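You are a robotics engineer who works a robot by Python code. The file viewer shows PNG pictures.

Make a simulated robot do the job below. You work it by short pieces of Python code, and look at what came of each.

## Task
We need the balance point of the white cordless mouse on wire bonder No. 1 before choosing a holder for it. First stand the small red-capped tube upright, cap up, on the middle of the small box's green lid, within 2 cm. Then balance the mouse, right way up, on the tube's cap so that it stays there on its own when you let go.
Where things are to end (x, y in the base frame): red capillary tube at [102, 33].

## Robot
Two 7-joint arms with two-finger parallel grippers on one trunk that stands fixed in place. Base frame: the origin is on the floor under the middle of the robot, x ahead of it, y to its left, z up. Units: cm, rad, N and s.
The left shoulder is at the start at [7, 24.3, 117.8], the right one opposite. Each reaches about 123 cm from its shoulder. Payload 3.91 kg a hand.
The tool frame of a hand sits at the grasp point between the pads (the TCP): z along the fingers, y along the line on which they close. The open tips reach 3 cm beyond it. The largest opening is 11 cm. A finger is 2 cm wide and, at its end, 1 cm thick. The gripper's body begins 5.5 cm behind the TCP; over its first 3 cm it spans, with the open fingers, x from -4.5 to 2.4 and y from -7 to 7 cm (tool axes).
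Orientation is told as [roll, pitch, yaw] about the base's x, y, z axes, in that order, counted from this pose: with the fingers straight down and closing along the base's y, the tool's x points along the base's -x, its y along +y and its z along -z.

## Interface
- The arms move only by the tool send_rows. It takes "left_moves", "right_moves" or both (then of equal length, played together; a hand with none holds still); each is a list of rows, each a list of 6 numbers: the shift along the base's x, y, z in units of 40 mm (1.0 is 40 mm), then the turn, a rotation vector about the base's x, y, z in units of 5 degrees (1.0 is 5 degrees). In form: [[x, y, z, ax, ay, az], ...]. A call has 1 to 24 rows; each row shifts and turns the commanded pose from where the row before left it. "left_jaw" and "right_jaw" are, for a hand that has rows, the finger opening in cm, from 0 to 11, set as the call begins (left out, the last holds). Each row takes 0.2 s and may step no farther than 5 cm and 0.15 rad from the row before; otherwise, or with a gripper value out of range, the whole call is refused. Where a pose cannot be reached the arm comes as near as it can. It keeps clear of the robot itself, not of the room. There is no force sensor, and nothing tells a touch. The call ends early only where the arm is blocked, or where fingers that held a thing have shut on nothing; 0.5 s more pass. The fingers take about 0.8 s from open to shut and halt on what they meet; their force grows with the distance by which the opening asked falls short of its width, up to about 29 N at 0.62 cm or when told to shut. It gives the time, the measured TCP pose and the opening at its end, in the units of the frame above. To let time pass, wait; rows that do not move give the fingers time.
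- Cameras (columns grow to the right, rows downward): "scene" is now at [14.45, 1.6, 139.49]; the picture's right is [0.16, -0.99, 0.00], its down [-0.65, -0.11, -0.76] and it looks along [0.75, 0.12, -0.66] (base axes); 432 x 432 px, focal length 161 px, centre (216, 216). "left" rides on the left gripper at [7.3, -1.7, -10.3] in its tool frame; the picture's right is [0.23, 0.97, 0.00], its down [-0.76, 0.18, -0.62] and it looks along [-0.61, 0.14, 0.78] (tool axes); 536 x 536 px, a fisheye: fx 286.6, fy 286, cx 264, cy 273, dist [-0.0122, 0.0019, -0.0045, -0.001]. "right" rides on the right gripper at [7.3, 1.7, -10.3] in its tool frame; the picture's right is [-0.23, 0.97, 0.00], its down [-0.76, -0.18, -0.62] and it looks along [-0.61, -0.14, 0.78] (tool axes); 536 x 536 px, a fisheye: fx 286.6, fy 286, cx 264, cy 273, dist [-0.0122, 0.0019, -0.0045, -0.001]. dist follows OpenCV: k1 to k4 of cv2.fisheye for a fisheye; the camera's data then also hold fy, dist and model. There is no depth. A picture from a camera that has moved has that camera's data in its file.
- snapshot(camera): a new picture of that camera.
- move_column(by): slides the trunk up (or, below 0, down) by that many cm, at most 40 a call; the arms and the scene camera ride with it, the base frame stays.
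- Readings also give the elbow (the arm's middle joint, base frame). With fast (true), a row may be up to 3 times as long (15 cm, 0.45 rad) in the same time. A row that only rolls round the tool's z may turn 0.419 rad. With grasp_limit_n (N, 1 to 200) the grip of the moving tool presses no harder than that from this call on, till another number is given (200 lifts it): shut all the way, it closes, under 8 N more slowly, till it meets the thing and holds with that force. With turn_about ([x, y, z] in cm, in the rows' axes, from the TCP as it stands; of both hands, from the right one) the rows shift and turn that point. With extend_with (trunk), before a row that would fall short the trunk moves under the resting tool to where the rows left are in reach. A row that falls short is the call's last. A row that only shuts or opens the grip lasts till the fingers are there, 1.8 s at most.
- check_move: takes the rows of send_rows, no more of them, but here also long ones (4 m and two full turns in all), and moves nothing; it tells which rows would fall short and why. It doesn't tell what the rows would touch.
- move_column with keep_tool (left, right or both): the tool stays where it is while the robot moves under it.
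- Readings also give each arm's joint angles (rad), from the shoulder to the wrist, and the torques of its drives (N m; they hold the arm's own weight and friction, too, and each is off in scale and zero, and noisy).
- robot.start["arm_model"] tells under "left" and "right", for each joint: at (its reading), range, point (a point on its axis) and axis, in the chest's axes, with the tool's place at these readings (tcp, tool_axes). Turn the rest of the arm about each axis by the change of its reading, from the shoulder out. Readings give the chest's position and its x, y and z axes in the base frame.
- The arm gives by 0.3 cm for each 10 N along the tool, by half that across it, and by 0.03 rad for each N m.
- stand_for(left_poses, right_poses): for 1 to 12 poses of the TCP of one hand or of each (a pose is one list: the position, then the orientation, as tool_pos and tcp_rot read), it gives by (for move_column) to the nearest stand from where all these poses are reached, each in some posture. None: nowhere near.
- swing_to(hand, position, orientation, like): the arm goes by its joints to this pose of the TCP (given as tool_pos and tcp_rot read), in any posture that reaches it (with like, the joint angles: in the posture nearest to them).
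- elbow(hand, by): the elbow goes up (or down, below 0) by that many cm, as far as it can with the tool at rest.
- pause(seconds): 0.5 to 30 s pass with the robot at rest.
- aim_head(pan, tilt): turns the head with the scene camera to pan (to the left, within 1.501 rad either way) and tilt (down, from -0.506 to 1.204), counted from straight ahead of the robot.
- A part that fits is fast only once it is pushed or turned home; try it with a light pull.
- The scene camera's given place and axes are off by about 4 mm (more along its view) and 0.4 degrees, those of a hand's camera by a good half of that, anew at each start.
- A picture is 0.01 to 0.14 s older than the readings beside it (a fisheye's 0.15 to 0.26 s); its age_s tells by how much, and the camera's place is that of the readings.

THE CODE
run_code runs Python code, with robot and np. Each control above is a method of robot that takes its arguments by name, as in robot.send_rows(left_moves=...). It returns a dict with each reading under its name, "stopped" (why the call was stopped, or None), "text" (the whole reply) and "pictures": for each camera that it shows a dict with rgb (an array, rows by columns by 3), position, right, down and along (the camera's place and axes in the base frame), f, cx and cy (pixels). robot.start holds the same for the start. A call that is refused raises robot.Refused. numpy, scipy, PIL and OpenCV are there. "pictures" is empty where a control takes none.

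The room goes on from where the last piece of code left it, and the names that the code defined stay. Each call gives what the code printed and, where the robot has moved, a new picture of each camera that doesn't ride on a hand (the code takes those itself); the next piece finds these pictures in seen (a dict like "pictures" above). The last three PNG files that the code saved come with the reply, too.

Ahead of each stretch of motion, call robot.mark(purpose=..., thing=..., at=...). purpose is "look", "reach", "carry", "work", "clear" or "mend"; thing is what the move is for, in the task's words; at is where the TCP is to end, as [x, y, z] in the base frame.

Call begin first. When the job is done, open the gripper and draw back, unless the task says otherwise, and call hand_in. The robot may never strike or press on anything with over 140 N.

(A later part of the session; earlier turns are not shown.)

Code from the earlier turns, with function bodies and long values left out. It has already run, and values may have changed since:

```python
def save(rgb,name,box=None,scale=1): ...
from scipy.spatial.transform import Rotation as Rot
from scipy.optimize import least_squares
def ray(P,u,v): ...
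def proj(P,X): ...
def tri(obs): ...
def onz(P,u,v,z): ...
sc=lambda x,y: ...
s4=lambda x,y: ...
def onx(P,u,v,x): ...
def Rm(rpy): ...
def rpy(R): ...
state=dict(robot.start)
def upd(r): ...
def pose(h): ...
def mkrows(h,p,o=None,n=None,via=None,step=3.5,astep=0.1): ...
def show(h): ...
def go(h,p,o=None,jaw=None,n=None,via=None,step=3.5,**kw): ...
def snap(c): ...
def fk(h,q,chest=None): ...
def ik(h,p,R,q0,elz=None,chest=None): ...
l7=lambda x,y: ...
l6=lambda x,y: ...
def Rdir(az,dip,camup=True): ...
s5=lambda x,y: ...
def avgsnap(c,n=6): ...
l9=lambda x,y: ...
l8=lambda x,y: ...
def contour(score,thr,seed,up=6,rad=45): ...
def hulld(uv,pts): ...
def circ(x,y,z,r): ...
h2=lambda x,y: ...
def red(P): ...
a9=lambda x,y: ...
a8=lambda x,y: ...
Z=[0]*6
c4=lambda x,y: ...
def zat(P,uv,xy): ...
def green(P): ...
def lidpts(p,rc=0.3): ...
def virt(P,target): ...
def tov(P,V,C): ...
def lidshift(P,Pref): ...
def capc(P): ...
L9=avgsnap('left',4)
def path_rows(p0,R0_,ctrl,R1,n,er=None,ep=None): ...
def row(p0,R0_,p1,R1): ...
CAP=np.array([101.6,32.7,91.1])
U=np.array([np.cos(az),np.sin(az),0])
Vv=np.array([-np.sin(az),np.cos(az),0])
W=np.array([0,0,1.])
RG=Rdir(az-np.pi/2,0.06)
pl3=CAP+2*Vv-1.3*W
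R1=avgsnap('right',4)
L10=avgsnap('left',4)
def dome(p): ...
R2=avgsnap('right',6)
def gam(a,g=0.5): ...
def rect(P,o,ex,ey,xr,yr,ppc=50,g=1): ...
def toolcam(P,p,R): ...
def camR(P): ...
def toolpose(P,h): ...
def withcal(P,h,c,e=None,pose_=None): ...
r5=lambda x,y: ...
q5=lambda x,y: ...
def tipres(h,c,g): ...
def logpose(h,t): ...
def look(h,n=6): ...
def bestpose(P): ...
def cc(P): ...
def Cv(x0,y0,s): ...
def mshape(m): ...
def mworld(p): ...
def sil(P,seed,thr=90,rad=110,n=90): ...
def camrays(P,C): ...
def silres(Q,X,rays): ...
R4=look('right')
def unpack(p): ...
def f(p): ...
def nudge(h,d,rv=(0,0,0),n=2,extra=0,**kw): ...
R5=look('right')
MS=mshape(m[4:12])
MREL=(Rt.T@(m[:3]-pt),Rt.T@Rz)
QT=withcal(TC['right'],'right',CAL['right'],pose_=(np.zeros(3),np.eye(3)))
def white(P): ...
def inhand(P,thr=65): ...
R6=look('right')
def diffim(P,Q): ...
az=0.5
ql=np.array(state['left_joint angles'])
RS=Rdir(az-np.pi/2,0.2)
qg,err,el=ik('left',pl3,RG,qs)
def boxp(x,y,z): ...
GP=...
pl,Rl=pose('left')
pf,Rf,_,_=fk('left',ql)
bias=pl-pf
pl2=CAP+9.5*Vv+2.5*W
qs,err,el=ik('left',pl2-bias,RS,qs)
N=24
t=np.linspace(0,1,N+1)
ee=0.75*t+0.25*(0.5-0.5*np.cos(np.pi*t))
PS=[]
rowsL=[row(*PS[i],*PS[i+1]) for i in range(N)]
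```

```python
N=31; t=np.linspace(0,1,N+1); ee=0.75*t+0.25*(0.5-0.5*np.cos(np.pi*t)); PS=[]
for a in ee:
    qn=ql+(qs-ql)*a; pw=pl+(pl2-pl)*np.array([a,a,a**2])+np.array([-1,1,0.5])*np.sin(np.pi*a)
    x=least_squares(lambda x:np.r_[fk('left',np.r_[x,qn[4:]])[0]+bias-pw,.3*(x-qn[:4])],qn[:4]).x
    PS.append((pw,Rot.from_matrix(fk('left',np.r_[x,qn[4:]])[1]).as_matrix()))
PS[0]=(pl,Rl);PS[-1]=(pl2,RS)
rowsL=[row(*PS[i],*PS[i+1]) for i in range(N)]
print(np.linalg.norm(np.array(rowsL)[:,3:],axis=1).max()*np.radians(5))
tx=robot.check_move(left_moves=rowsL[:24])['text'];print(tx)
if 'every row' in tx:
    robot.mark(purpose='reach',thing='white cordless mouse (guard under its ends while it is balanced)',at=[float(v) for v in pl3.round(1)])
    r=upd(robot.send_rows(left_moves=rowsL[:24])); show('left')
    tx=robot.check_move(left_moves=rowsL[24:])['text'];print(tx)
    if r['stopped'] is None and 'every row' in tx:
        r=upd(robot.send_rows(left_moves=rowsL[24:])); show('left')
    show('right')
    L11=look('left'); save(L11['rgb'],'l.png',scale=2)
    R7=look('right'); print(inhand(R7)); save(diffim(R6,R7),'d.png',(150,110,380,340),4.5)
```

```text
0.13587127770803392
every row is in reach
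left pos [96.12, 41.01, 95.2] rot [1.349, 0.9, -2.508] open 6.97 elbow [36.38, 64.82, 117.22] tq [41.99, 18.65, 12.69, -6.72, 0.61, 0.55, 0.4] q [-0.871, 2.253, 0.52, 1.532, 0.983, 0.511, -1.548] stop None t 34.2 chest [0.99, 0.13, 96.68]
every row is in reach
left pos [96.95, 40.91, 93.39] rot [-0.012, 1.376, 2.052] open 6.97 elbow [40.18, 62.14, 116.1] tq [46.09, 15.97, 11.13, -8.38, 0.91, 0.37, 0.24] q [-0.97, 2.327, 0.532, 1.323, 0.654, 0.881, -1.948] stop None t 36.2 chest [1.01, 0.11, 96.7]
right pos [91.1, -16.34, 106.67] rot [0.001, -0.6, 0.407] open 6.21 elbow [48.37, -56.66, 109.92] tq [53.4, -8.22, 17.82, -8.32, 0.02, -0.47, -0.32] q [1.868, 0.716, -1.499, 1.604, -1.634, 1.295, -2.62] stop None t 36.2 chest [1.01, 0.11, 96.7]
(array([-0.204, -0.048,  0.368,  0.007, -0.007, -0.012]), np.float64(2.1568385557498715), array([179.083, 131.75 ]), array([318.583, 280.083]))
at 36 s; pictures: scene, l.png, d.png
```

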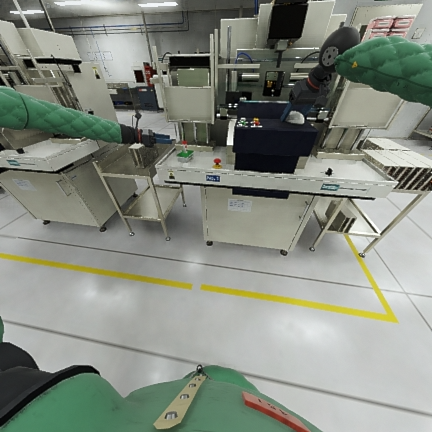

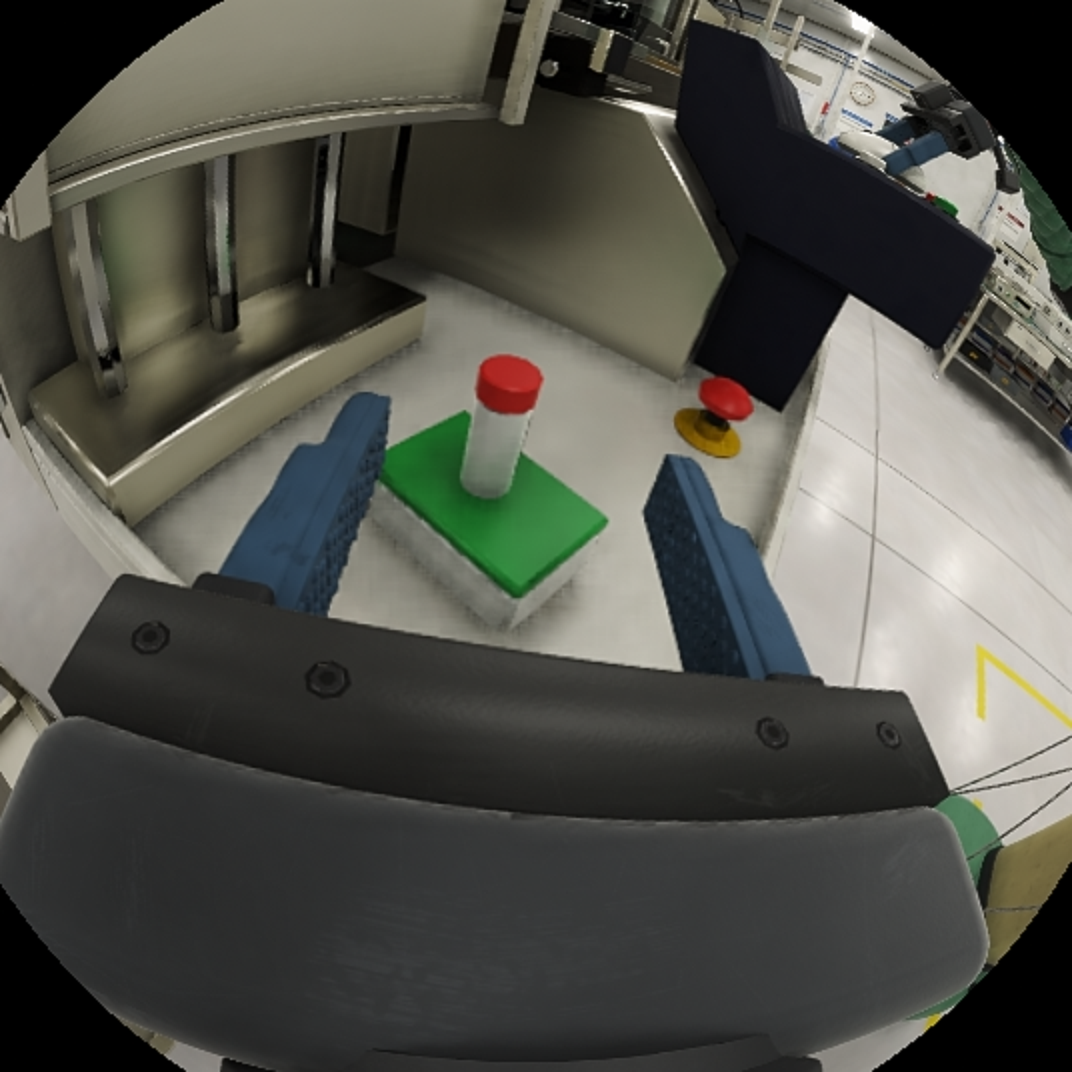

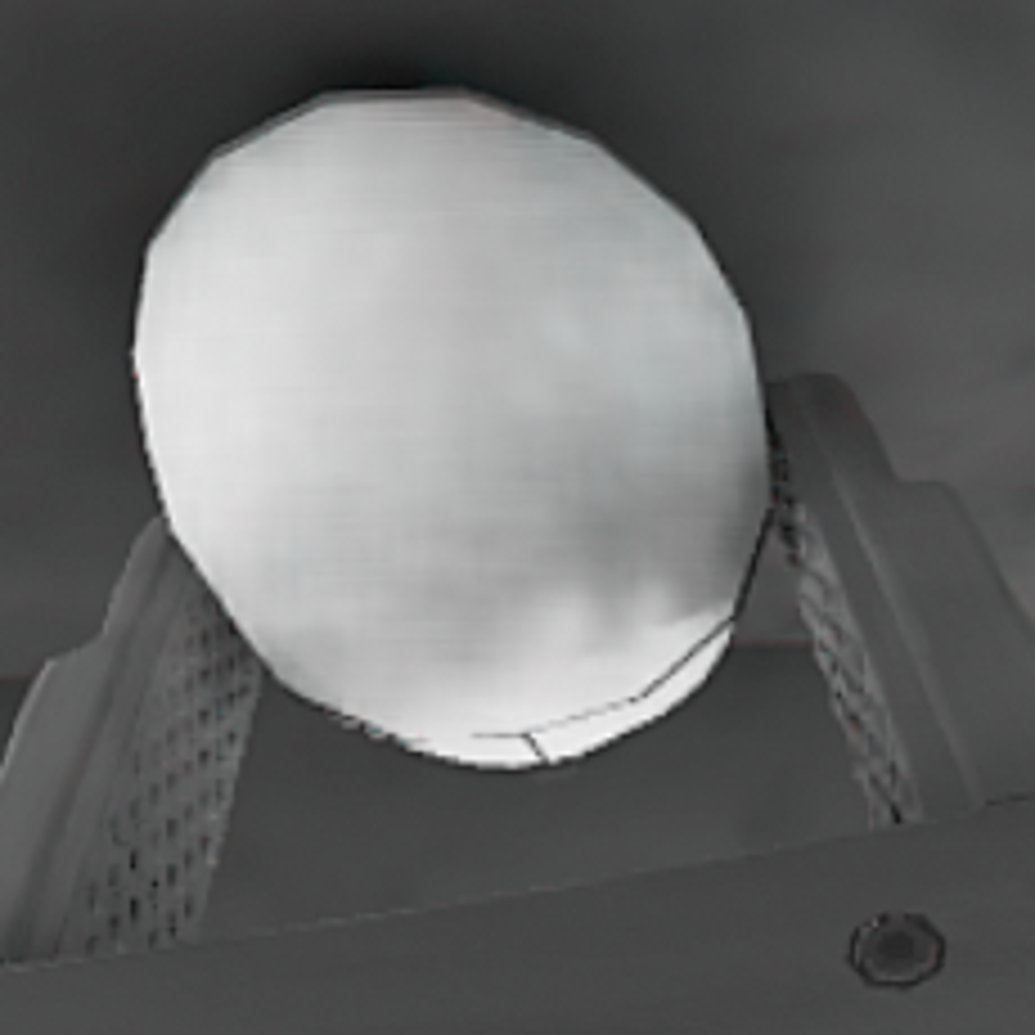

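```python
def capfitf(Ps,r0=1.14,seed=CAP):
    Qs=[cc(P) for P in Ps]; rs=[]
    for P,Q in zip(Ps,Qs):
        C=contour(red(P),0,proj(Q,seed-[0,0,.4]),rad=45); rs.append(camrays(P,C[::max(1,len(C)//60)]))
    def f(p):
        out=[]
        for i,Q in enumerate(Qs):
            X=np.vstack([circ(*p[:3],p[3]),circ(p[0],p[1],p[2]-p[4],p[3])])+p[5+3*i:8+3*i]
            out.append(silres(Q,X,rs[i])/1.0)
        return np.r_[np.concatenate(out),p[5:]/.08,(p[3]-r0)/.02]
    s=least_squares(f,np.r_[seed,r0,1.1,np.zeros(3*len(Ps))],loss='soft_l1'); return s.x,np.std(s.fun)
print(capfitf([L9,L10,L11]))
print(capfitf([L9,L10,L11,R1,R2]))
pr,Rr=pose('right'); Rr3=Rot.from_euler('z',0.095).as_matrix()@Rr
r1=path_rows(pr,Rr,[pr+[-.5,0,9],[89,-10,114],[89,16,116],[95,25,108]],Rr3,21)
print(np.round(pr+4*np.cumsum(np.array(r1)[:,:3],0),1))
tx=robot.check_move(right_moves=r1+[[1.45,1.8,-3.5,0,0,0]])['text'];print(tx)
if 'every row' in tx:
    robot.mark(purpose='carry',thing='white cordless mouse',at=[100.9,32.3,94.2])
    r=upd(robot.send_rows(right_moves=[[0,0,.02,0,0,0],[0,0,.08,0,0,0]]+r1,right_jaw=0,grasp_limit_n=7)); show('right')
    R8=look('right'); save(R8['rgb'],'r.png',scale=2); save(diffim(R7,R8),'d.png',(150,110,380,340),4.5)
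    L12=look('left'); save(L12['rgb'],'l.png',scale=2)
```

```text
(array([101.866,  32.728,  91.062,   1.118,   1.115,  -0.036,  -0.065,
         0.023,   0.249,   0.031,  -0.011,  -0.051,   0.022,  -0.011]), np.float64(0.7677229147891635))
(array([101.842,  32.809,  91.198,   1.117,   1.11 ,  -0.055,  -0.141,
        -0.085,   0.134,  -0.004,  -0.036,  -0.069,   0.032,  -0.082,
         0.048,   0.01 ,   0.162,  -0.012,   0.037,   0.28 ]), np.float64(0.672797462640689))
[[ 91.  -16.3 107.9]
 [ 90.9 -16.  109.4]
 [ 90.7 -15.2 111. ]
 [ 90.4 -13.7 112.3]
 [ 90.2 -11.7 113.1]
 [ 90.   -9.3 113.6]
 [ 89.9  -6.7 113.9]
 [ 89.9  -4.  114.1]
 [ 89.9  -1.2 114.1]
 [ 90.    1.7 114. ]
 [ 90.2   4.6 113.8]
 [ 90.5   7.4 113.6]
 [ 90.8  10.2 113.2]
 [ 91.2  12.9 112.8]
 [ 91.6  15.3 112.3]
 [ 92.1  17.6 111.7]
 [ 92.7  19.7 111. ]
 [ 93.3  21.5 110.2]
 [ 93.9  22.9 109.5]
 [ 94.5  24.1 108.7]
 [ 95.   25.  108. ]]
every row is in reach
right pos [94.99, 25.07, 108.47] rot [0.002, -0.603, 0.506] open 6.19 elbow [58.56, -22.06, 113.74] tq [61.76, 1.18, 14.15, -8.9, -0.02, -0.46, -0.51] q [1.888, 0.028, -1.508, 1.079, -1.658, 1.26, -2.545] stop None t 41.3 chest [1.0, 0.45, 96.73]
at 41 s; pictures: scene, r.png, d.png, l.png
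```

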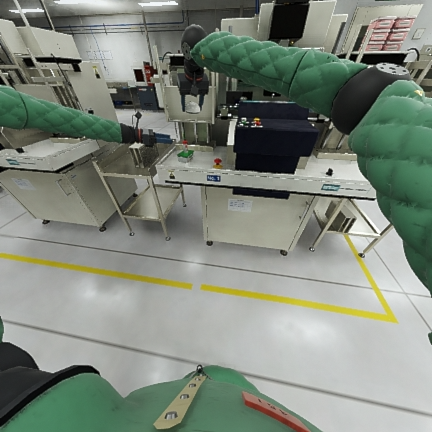

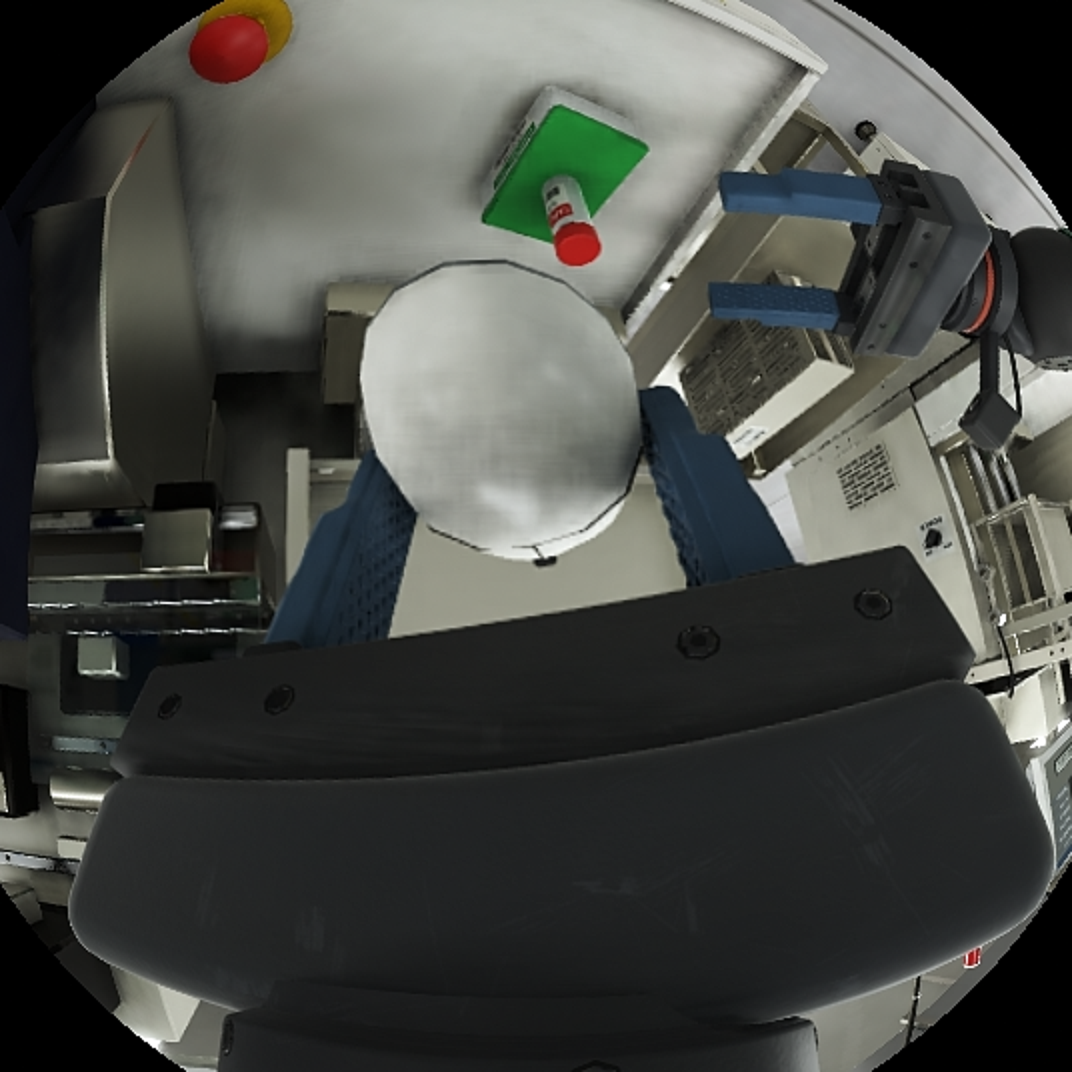

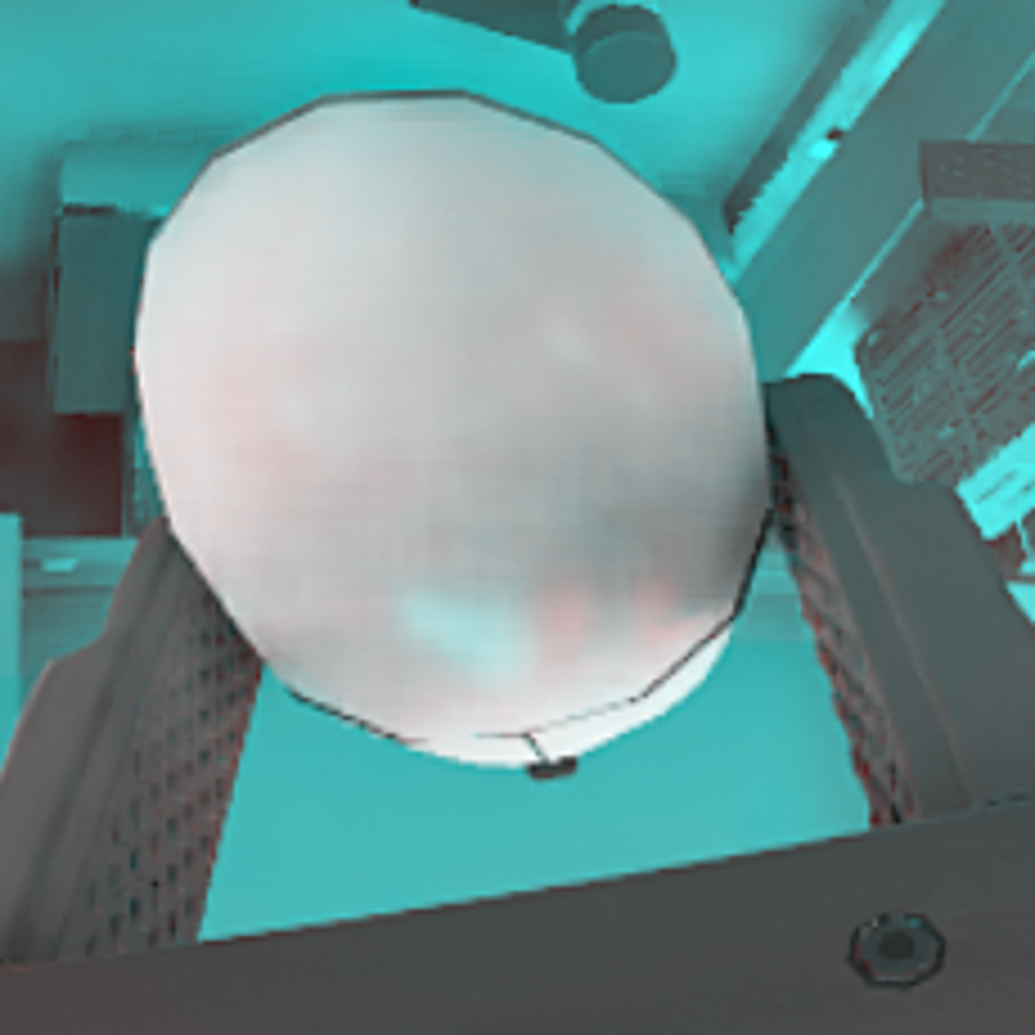

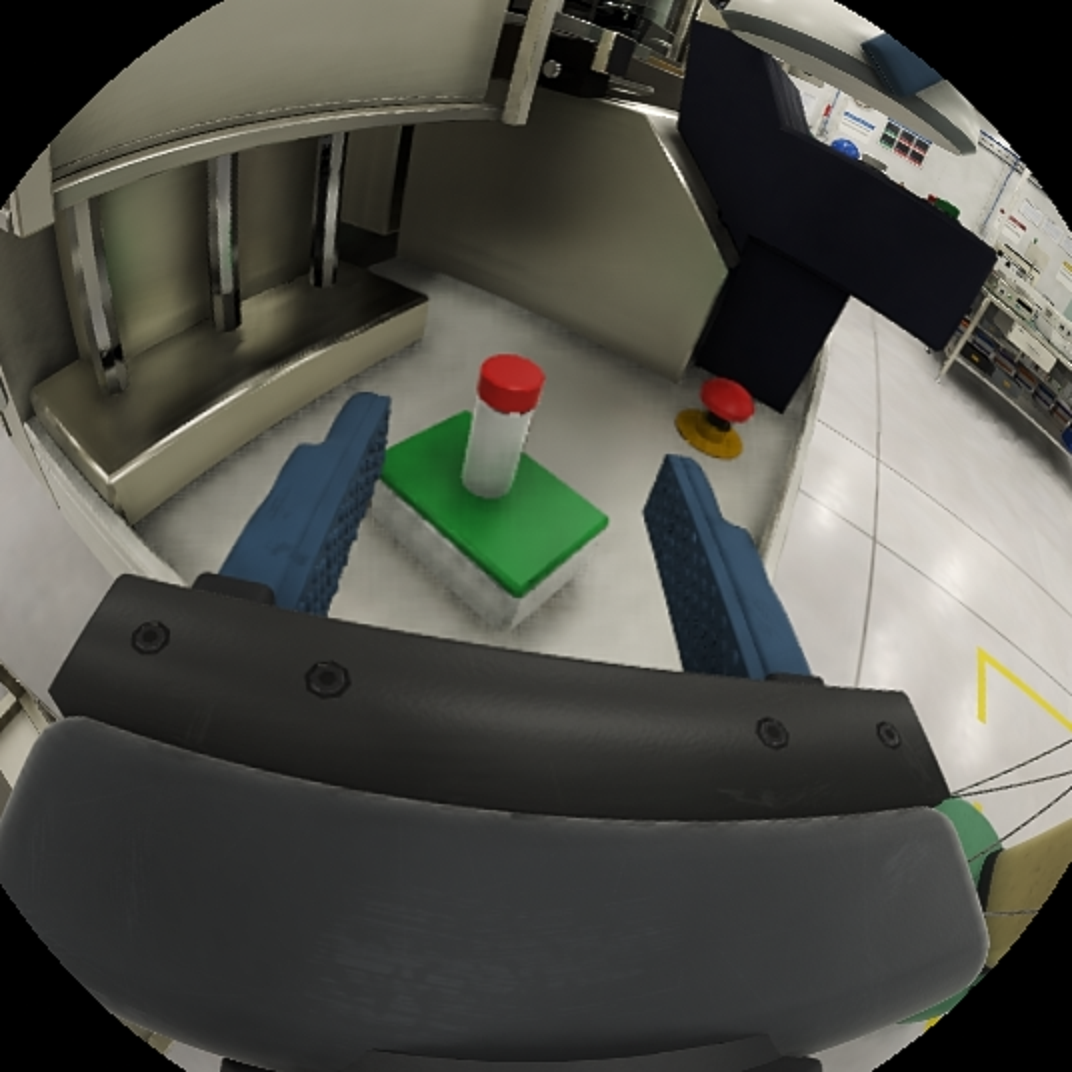

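```python
CAP=np.array([101.85,32.73,91.08])
print(capfitf([L9,L11,L12,R8]))
pr,Rr=pose('right'); pl,Rl=bestpose(L12); qr=np.array(state['right_joint angles'])
def clear(q):
    pts=fk('right',q)[2]; a,b=pts[4],pts[5]; Xs=a+np.linspace(0,1,50)[:,None]*(b-a)
    d=np.linalg.norm(Xs-np.clip(Xs,[82,-24,90],[106,6,104.6]),axis=1); return d.min().round(1),pts[3]
ph=CAP-1.0*U+7.1*W; pfin=CAP-.8*U+3.1*W
for P_ in (ph,pfin):
    q,err,el=ik('right',P_,Rr,qr); print(q,err,clear(q))
pl3=CAP+2*Vv-1.35*W
l1=path_rows(pl,Rl,[pl3+3*Vv,pl3],RG,10); r1=path_rows(pr,Rr,[ph+4*W,ph],Rm([0,-.602,.505]),10)
tx=robot.check_move(left_moves=l1+[Z],right_moves=r1+[[.04,.02,-1,0,0,0]])['text'];print(tx)
```

```text
(array([101.822,  32.752,  91.093,   1.136,   1.078,   0.011,  -0.088,
        -0.025,  -0.019,   0.023,  -0.04 ,  -0.04 ,   0.001,   0.023,
         0.051,   0.04 ,   0.044]), np.float64(0.26085203958552894))
[ 1.766 -0.192 -1.547  0.713 -1.684  1.149 -2.694] 1.905698564212838e-05 (np.float64(8.1), array([ 58.561,  -9.986, 106.842]))
[ 1.728 -0.183 -1.57   0.74  -1.707  1.114 -2.67 ] 1.591124613770174e-05 (np.float64(5.8), array([ 59.04 , -10.48 , 104.847]))
every row is in reach
at 41 s; pictures: scene
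```

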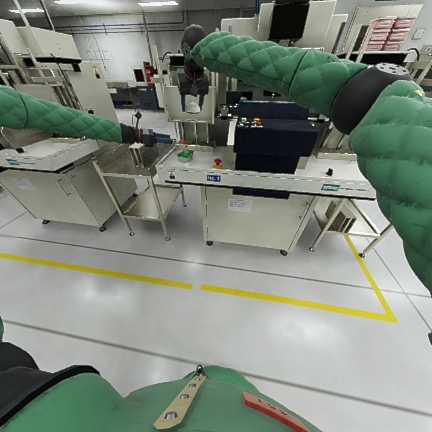

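```python
r=upd(robot.elbow(hand='right',by=11)); show('right')
pr,Rr=pose('right'); qr=np.array(state['right_joint angles'])
for P_ in (ph,pfin):
    q,err,el=ik('right',P_,Rr,qr); print(q,err,clear(q))
r1=path_rows(pr,Rr,[ph+4*W,ph],Rm([0,-.602,.505]),10)
tx=robot.check_move(left_moves=l1+[Z],right_moves=r1+[[.04,.02,-1,0,0,0]])['text'];print(tx)
if 'every row' in tx and clear(q)[0]>8.5:
    r=upd(robot.send_rows(left_moves=l1,right_moves=r1)); show('left');show('right'); print(clear(state['right_joint angles']))
    R9=look('right'); save(R9['rgb'],'r.png',scale=2)
    L13=look('left'); save(L13['rgb'],'l.png',scale=2)
```

```text
right pos [95.21, 25.13, 108.46] rot [0.004, -0.603, 0.506] open 6.19 elbow [53.1, -19.46, 125.59] tq [57.84, 5.23, 12.4, -17.55, 0.0, -0.66, -0.42] q [2.157, -0.024, -2.004, 1.072, -1.148, 0.969, -2.602] stop None t 42.8 chest [0.99, 0.46, 96.69]
[ 1.946 -0.231 -2.023  0.712 -1.156  0.956 -2.73 ] 2.0626789104205514e-05 (np.float64(12.4), array([ 56.081,  -8.325, 114.089]))
[ 1.915 -0.227 -2.047  0.739 -1.178  0.911 -2.703] 1.7032538368768117e-05 (np.float64(9.8), array([ 56.674,  -8.543, 112.524]))
every row is in reach
left pos [100.96, 34.47, 89.66] rot [-0.013, 1.507, 2.058] open 6.97 elbow [45.61, 59.44, 111.72] tq [49.42, 11.44, 10.6, -7.13, 0.8, 0.57, 0.4] q [-1.136, 2.393, 0.667, 1.272, 0.833, 0.866, -2.108] stop None t 45.2 chest [1.15, 0.46, 96.72]
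right pos [100.84, 32.31, 98.18] rot [0.001, -0.604, 0.502] open 6.19 elbow [55.82, -9.75, 116.02] tq [61.2, 6.08, 9.6, -17.69, 0.04, -0.52, -0.6] q [1.979, -0.208, -2.04, 0.784, -1.162, 0.935, -2.677] stop None t 45.2 chest [1.15, 0.46, 96.72]
(np.float64(13.3), array([ 55.999,  -9.508, 115.778]))
at 45 s; pictures: scene, r.png, l.png
```

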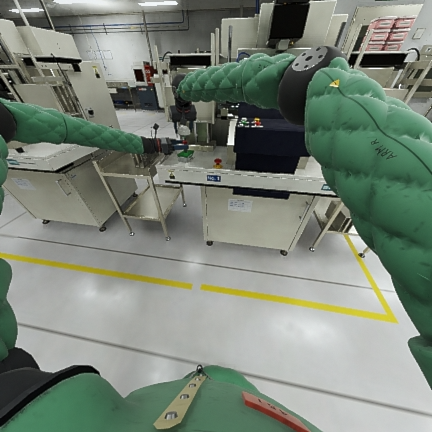

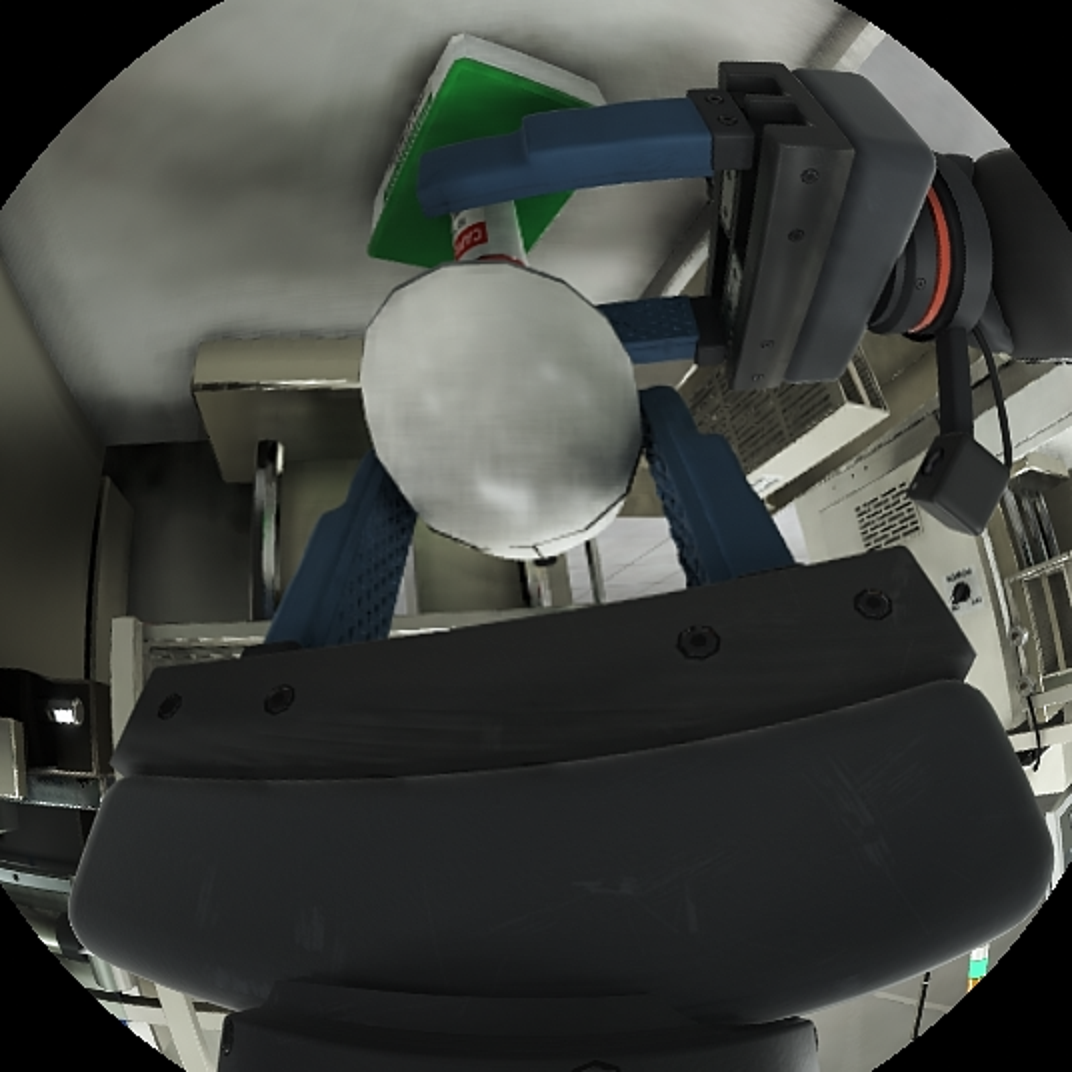

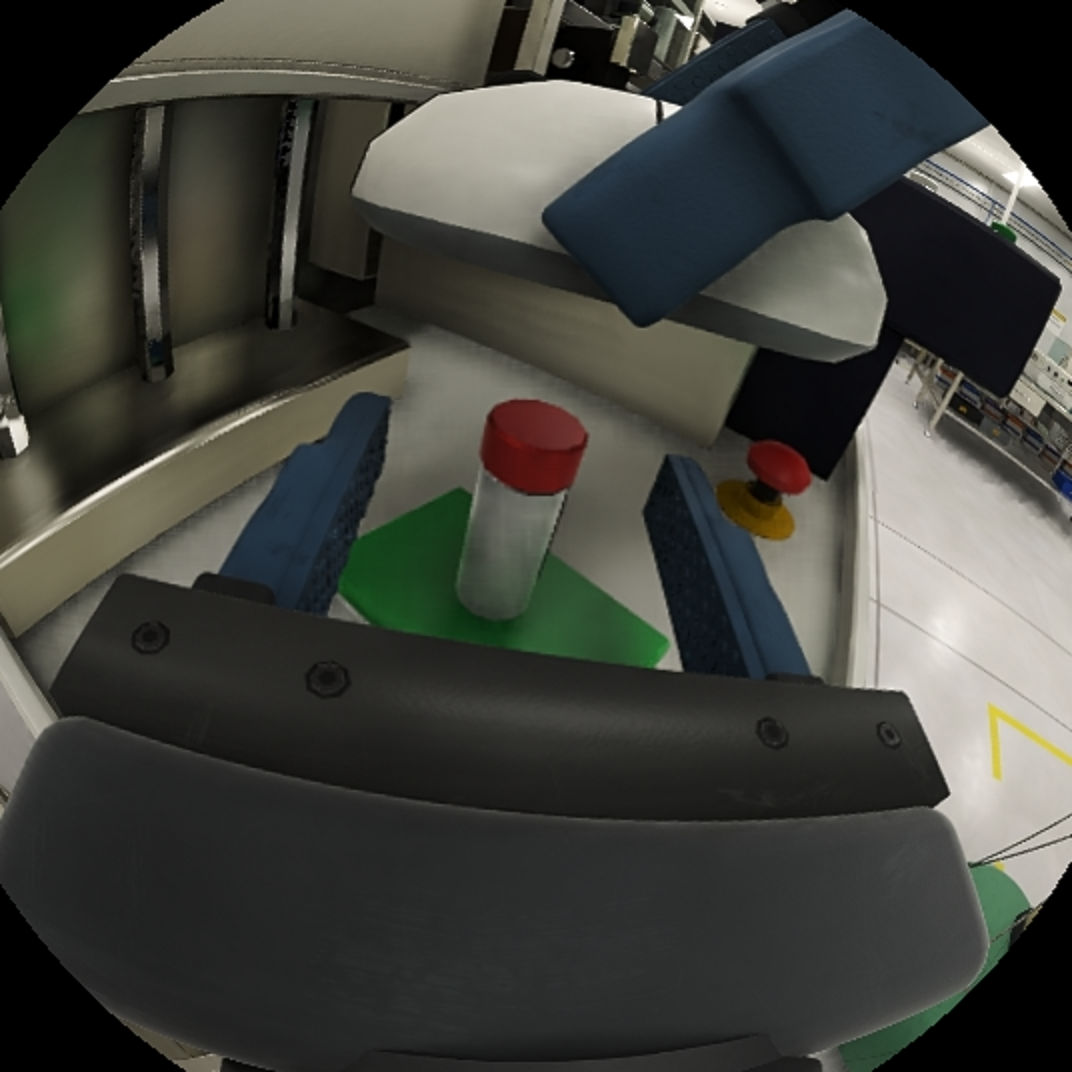

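```python
cf=capfitf([L13],1.135); print(cf, capfitf([L9,L11,L12,R8,L13]))
Q=cc(L13); capL=cf[0][:3]+cf[0][5:8]
save(rect(Q,capL,-U,-W,(-7.5,7.5),(-9,4),70,.7),'a.png')
Qr=cc(R9)
save(rect(Qr,CAP,-Vv,-W,(-6,6),(-9,6),65,.7),'b.png')
save(gam(L13['rgb'],.7),'c.png',(165,25,455,260),3.7)
print(bestpose(L13)[0],bestpose(R9)[0])
```

```text
(array([101.863,  32.758,  91.01 ,   1.135,   1.081,   0.   ,  -0.   ,
         0.   ]), np.float64(0.332961270257007)) (array([101.838,  32.75 ,  91.068,   1.136,   1.079,   0.007,  -0.087,
        -0.008,  -0.029,   0.011,  -0.025,  -0.05 ,  -0.009,   0.038,
         0.05 ,   0.051,   0.05 ,   0.022,   0.014,  -0.054]), np.float64(0.2819726150681664))
[100.943  34.504  89.686] [100.805  32.27   98.152]
at 45 s; pictures: a.png, b.png, c.png
```

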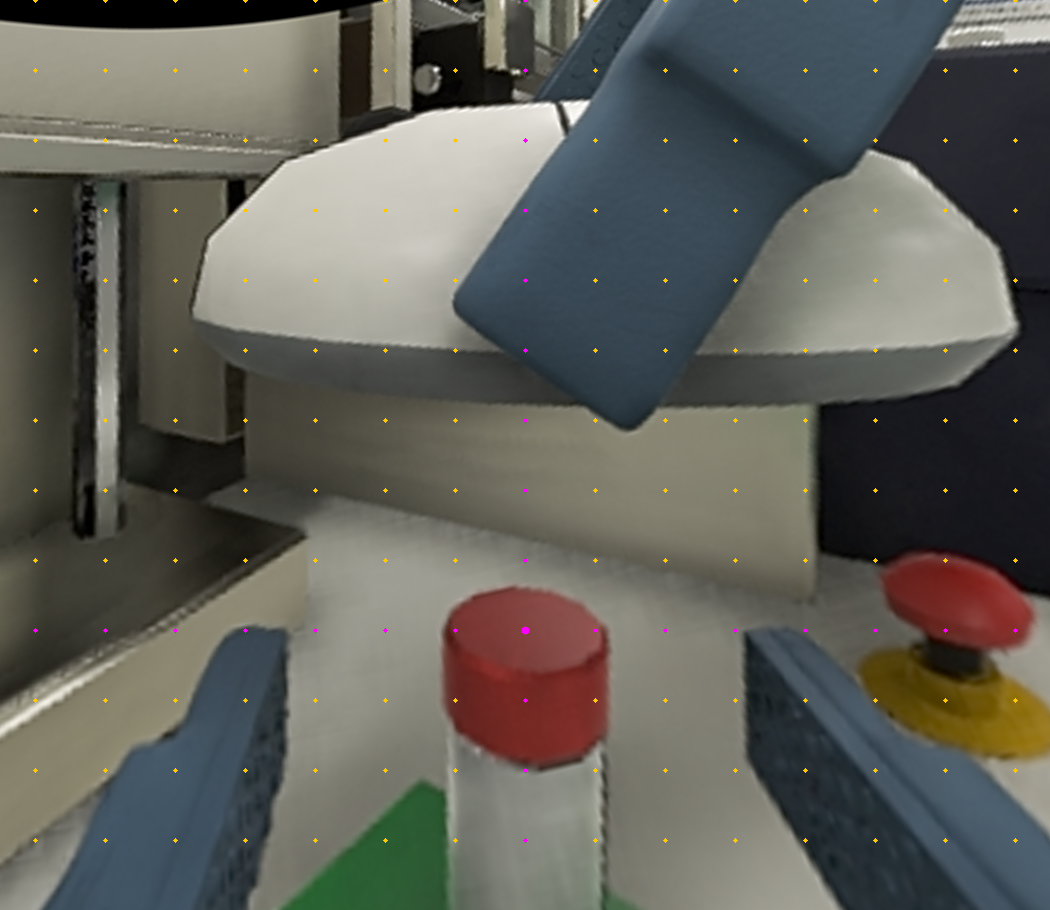

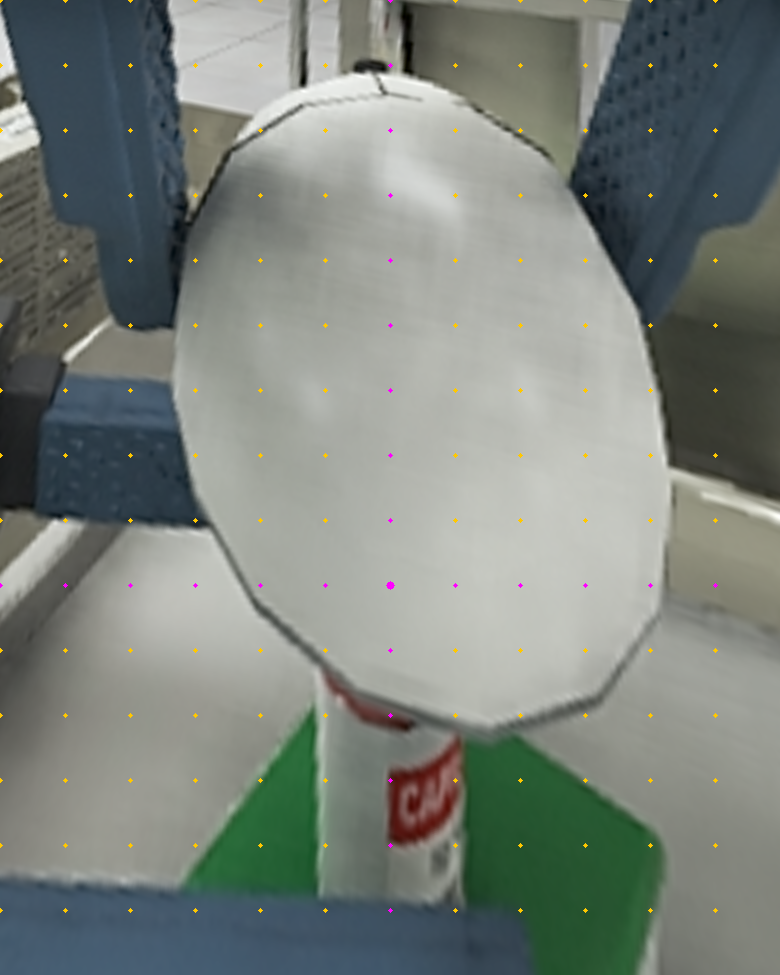

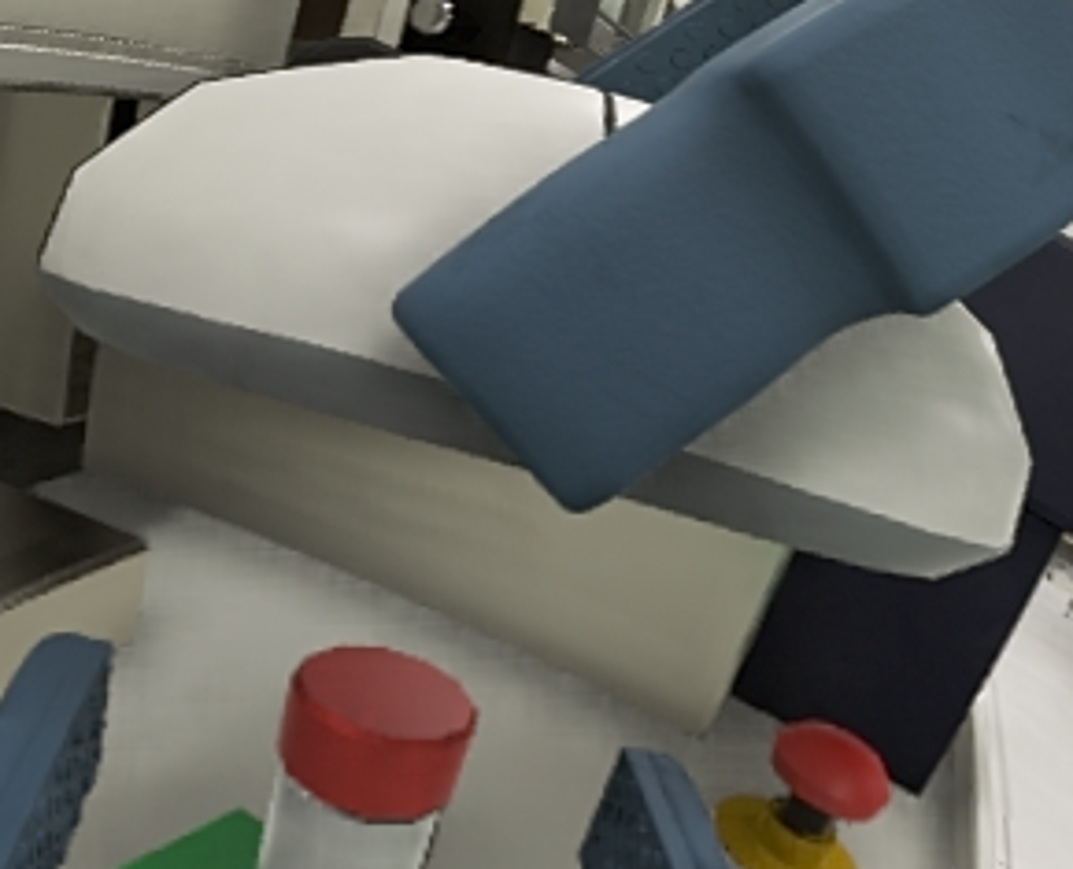

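```python
aP=lambda x,y:proj(Q,capL-U*(x/70-7.5)-W*(y/70-9))
bP=lambda x,y:proj(Qr,CAP-Vv*(x/65-6)-W*(y/65-9))
rimL=[aP(*p) for p in ((220,327),(270,337),(340,344),(420,349),(490,351),(710,355),(800,354),(880,351),(945,345),(990,337))]
endL=[aP(191,316),aP(1019,326)]
botL=[aP(*p) for p in ((235,366),(290,382),(360,394),(450,401),(560,405),(700,407),(800,404),(880,399),(950,387))]
rimR=[bP(*p) for p in ((176,390),(196,490),(259,600),(358,692),(487,728),(597,694),(659,603),(669,480))]
def relrays(P,uvs): return np.array([ray(P,*c)[1] for c in uvs])
B3=np.stack([U,Vv,W],1); tt=np.linspace(0,2*np.pi,1440)
def ell(p,l,w,dz): return (np.c_[l*np.cos(tt),w*np.sin(tt),dz+0*tt]@Rot.from_rotvec(p[3:6]).as_matrix().T+p[:3])@B3.T
def dcurve(uv,pts):
    out=[]
    for q in pts:
        i=np.clip(np.argmin(((uv-q)**2).sum(1)),1,len(uv)-2); t=uv[i+1]-uv[i-1];t/=np.linalg.norm(t); d=q-uv[i]; out.append(d[0]*t[1]-d[1]*t[0])
    return np.array(out)
def f(p):
    l,w,hb,ins=p[6:10]; E1=ell(p,l,w,hb);E0=ell(p,l*ins,w*ins,0)
    near=slice(1,720)
    # ends: azimuth of the tangent rays
    d=(E1+capL-Q['position'])@B3; a=np.arctan2(d[:,0],-d[:,1]); r=relrays(Q,endL)@B3; ar=np.arctan2(r[:,0],-r[:,1])
    return np.r_[dcurve(proj(Q,E1[near]+capL),rimL)/.6,dcurve(proj(Q,E0[near]+capL),botL)/.6,286*(a.max()-ar[0])/.6,286*(a.min()-ar[1])/.6,
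      dcurve(proj(Qr,E1+CAP+B3@p[10:13]),rimR)/1.0,p[10:13]/[.2,.05,.2],(w-3.1)/.02,p[3]/.02,p[4]/.05,p[5]/.03]
s=least_squares(f,[-1,0,4,0,0,0,5.5,3.1,.6,.93,0,0,0]); print(s.x,np.std(s.fun)); print(np.sqrt(np.diag(np.linalg.inv(s.jac.T@s.jac)))); MF=s.x.copy()
pl,Rl=bestpose(L13)
for y in (-3.5,3.5): print('guard top', [((pl+Rl@[1,y,z]-capL)@B3).round(2) for z in (2.9,-0.5)])
print('right TCP',(bestpose(R9)[0]-capL)@B3)
```

```text
[-0.887  0.073  3.972  0.005 -0.001 -0.018  5.589  3.095  0.61   0.913
  0.182 -0.006  0.025] 0.36830541732800254
[0.035 0.071 0.042 0.011 0.003 0.02  0.036 0.019 0.019 0.014 0.103 0.049
 0.1  ]
guard top [array([ 3.53, -0.99, -0.51]), array([ 3.53,  2.41, -0.29])]
guard top [array([-3.47, -0.98, -0.52]), array([-3.47,  2.41, -0.3 ])]
right TCP [-1.163  0.079  7.141]
at 45 s; pictures: none, as the robot has not moved
```

```python
pr,Rr=pose('right')
r=go('right',pr+0.87*U-0.07*Vv-3.35*W,n=5)
R10=look('right');L14=look('left')
Q2=cc(L14);Qr2=cc(R10); Q2s=dict(Q);Q2s['rgb']=L14['rgb']
save(rect(Q2s,capL,-U,-W,(-7.5,7.5),(-6,7),70,.7),'a.png')
save(rect(Qr2,CAP,-Vv,-W,(-6,6),(-6,9),65,.7),'b.png')
save(diffim(L13,L14),'d.png',scale=2); show('left')
```

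```text
right pos [101.72, 32.49, 94.69] rot [0.003, -0.602, 0.501] open 6.19 elbow [56.23, -8.94, 113.7] tq [63.52, 5.76, 9.03, -16.65, -0.04, -0.67, -0.5] q [1.936, -0.223, -2.049, 0.756, -1.182, 0.913, -2.683] stop None t 46.4 chest [1.16, 0.46, 96.72]
left pos [101.0, 34.44, 89.54] rot [-0.009, 1.506, 2.061] open 6.97 elbow [45.61, 59.44, 111.72] tq [49.5, 10.21, 11.83, -7.04, 0.71, 0.54, 0.32] q [-1.134, 2.391, 0.667, 1.274, 0.833, 0.862, -2.108] stop None t 46.4 chest [1.16, 0.46, 96.72]
at 46 s; pictures: scene, a.png, b.png, d.png
```

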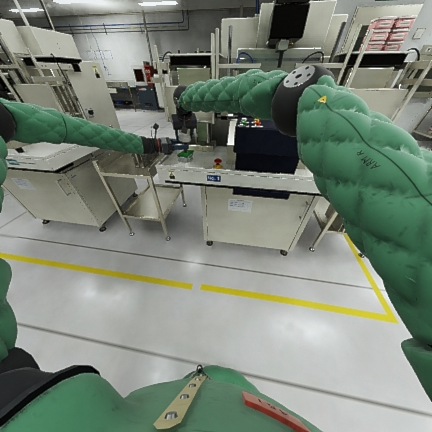

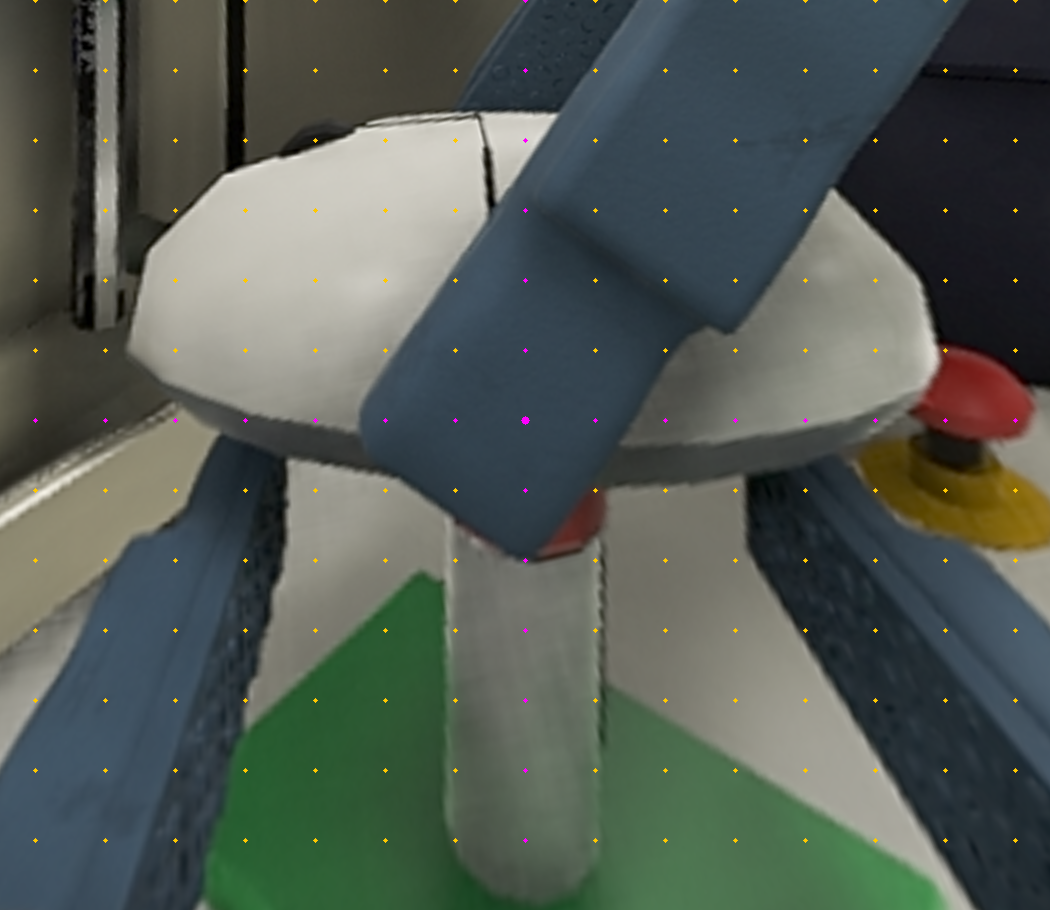

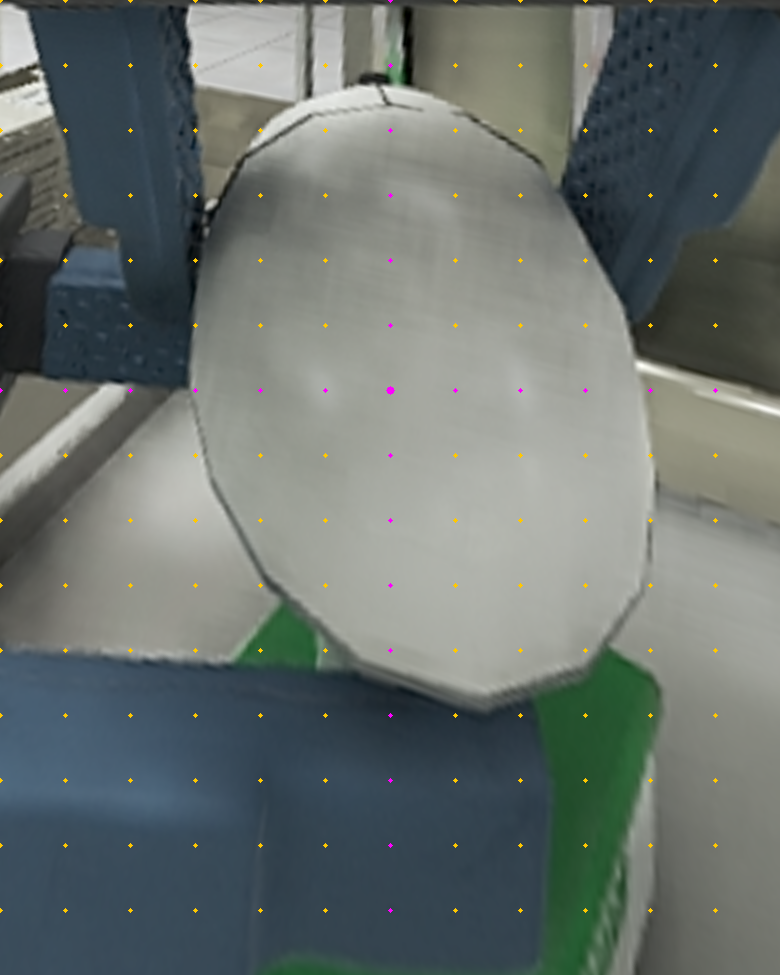

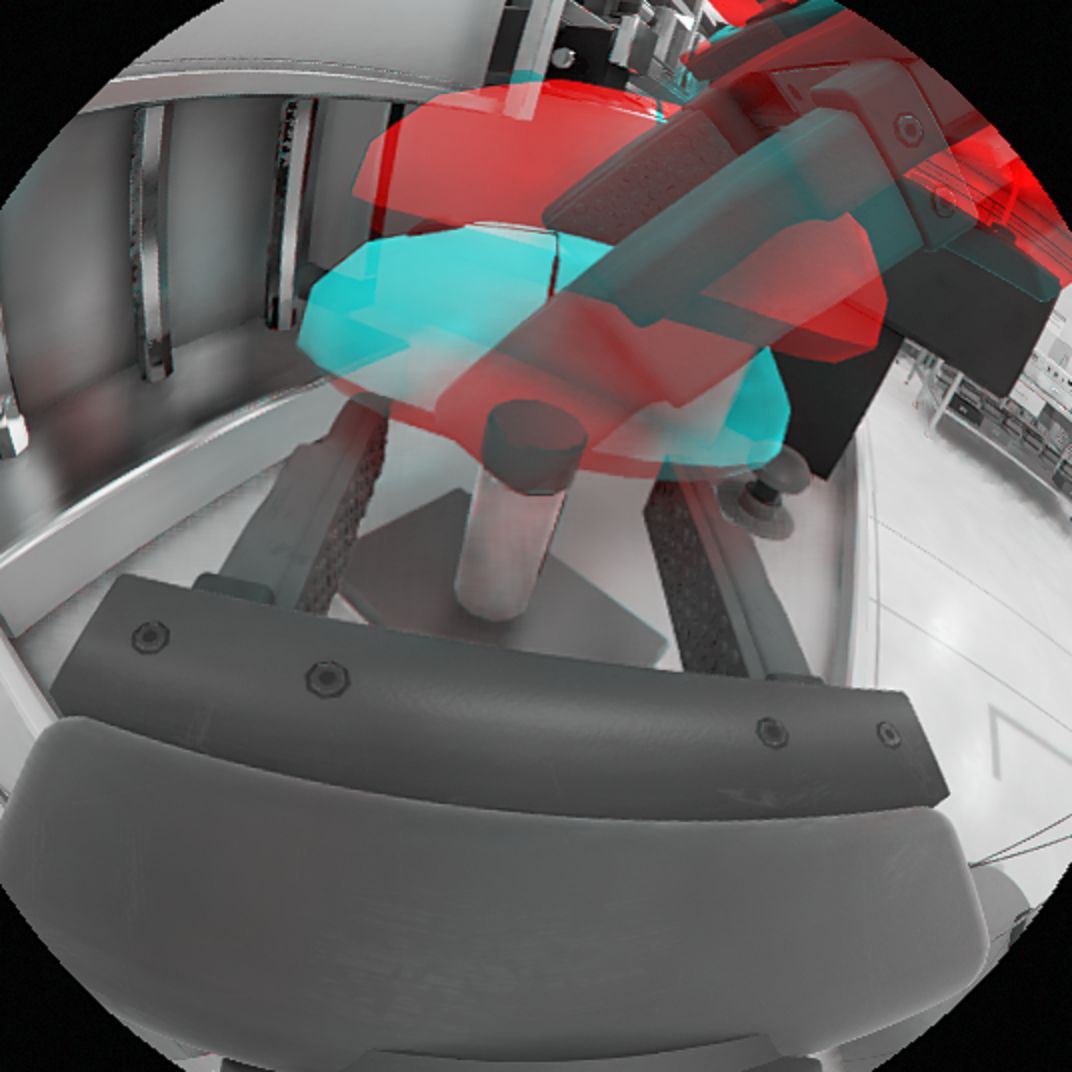

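```python
a2=lambda x,y:proj(Q,capL-U*(x/70-7.5)-W*(y/70-6))
rim2=[a2(*p) for p in ((160,381),(210,400),(270,417),(350,431),(640,447),(720,442),(800,432),(870,412),(915,392))]
end2=[a2(126,352),a2(941,361)]
bot2=[a2(*p) for p in ((230,438),(290,457),(360,471),(640,485),(720,480),(800,466))]
f_old=f
def f2(p):
    l,w,hb,ins=p[6:10]; q=p[:6].copy();q[:3]+=p[13:16];E1=ell(q,l,w,hb);E0=ell(q,l*ins,w*ins,0);near=slice(1,720)
    d=(E1+capL-Q['position'])@B3; a=np.arctan2(d[:,0],-d[:,1]); r=relrays(Q,end2)@B3; ar=np.arctan2(r[:,0],-r[:,1])
    return np.r_[f_old(p[:13]),dcurve(proj(Q,E1[near]+capL),rim2)/.6,dcurve(proj(Q,E0[near]+capL),bot2)/.6,286*(a.max()-ar[0])/.6,286*(a.min()-ar[1])/.6,(p[13:16]-[.87,-.12,-3.42])/.08]
s=least_squares(f2,np.r_[MF,.87,-.1,-3.4]);print(s.x,np.std(s.fun));print('now',s.x[:3]+s.x[13:16]); MF2=s.x.copy()
```

```text
[-0.889  0.035  3.95   0.008 -0.    -0.023  5.623  3.093  0.617  0.906
  0.202  0.022  0.049  0.923 -0.148 -3.22 ] 0.5488467446301187
now [ 0.034 -0.113  0.73 ]
at 46 s; pictures: none, as the robot has not moved
```

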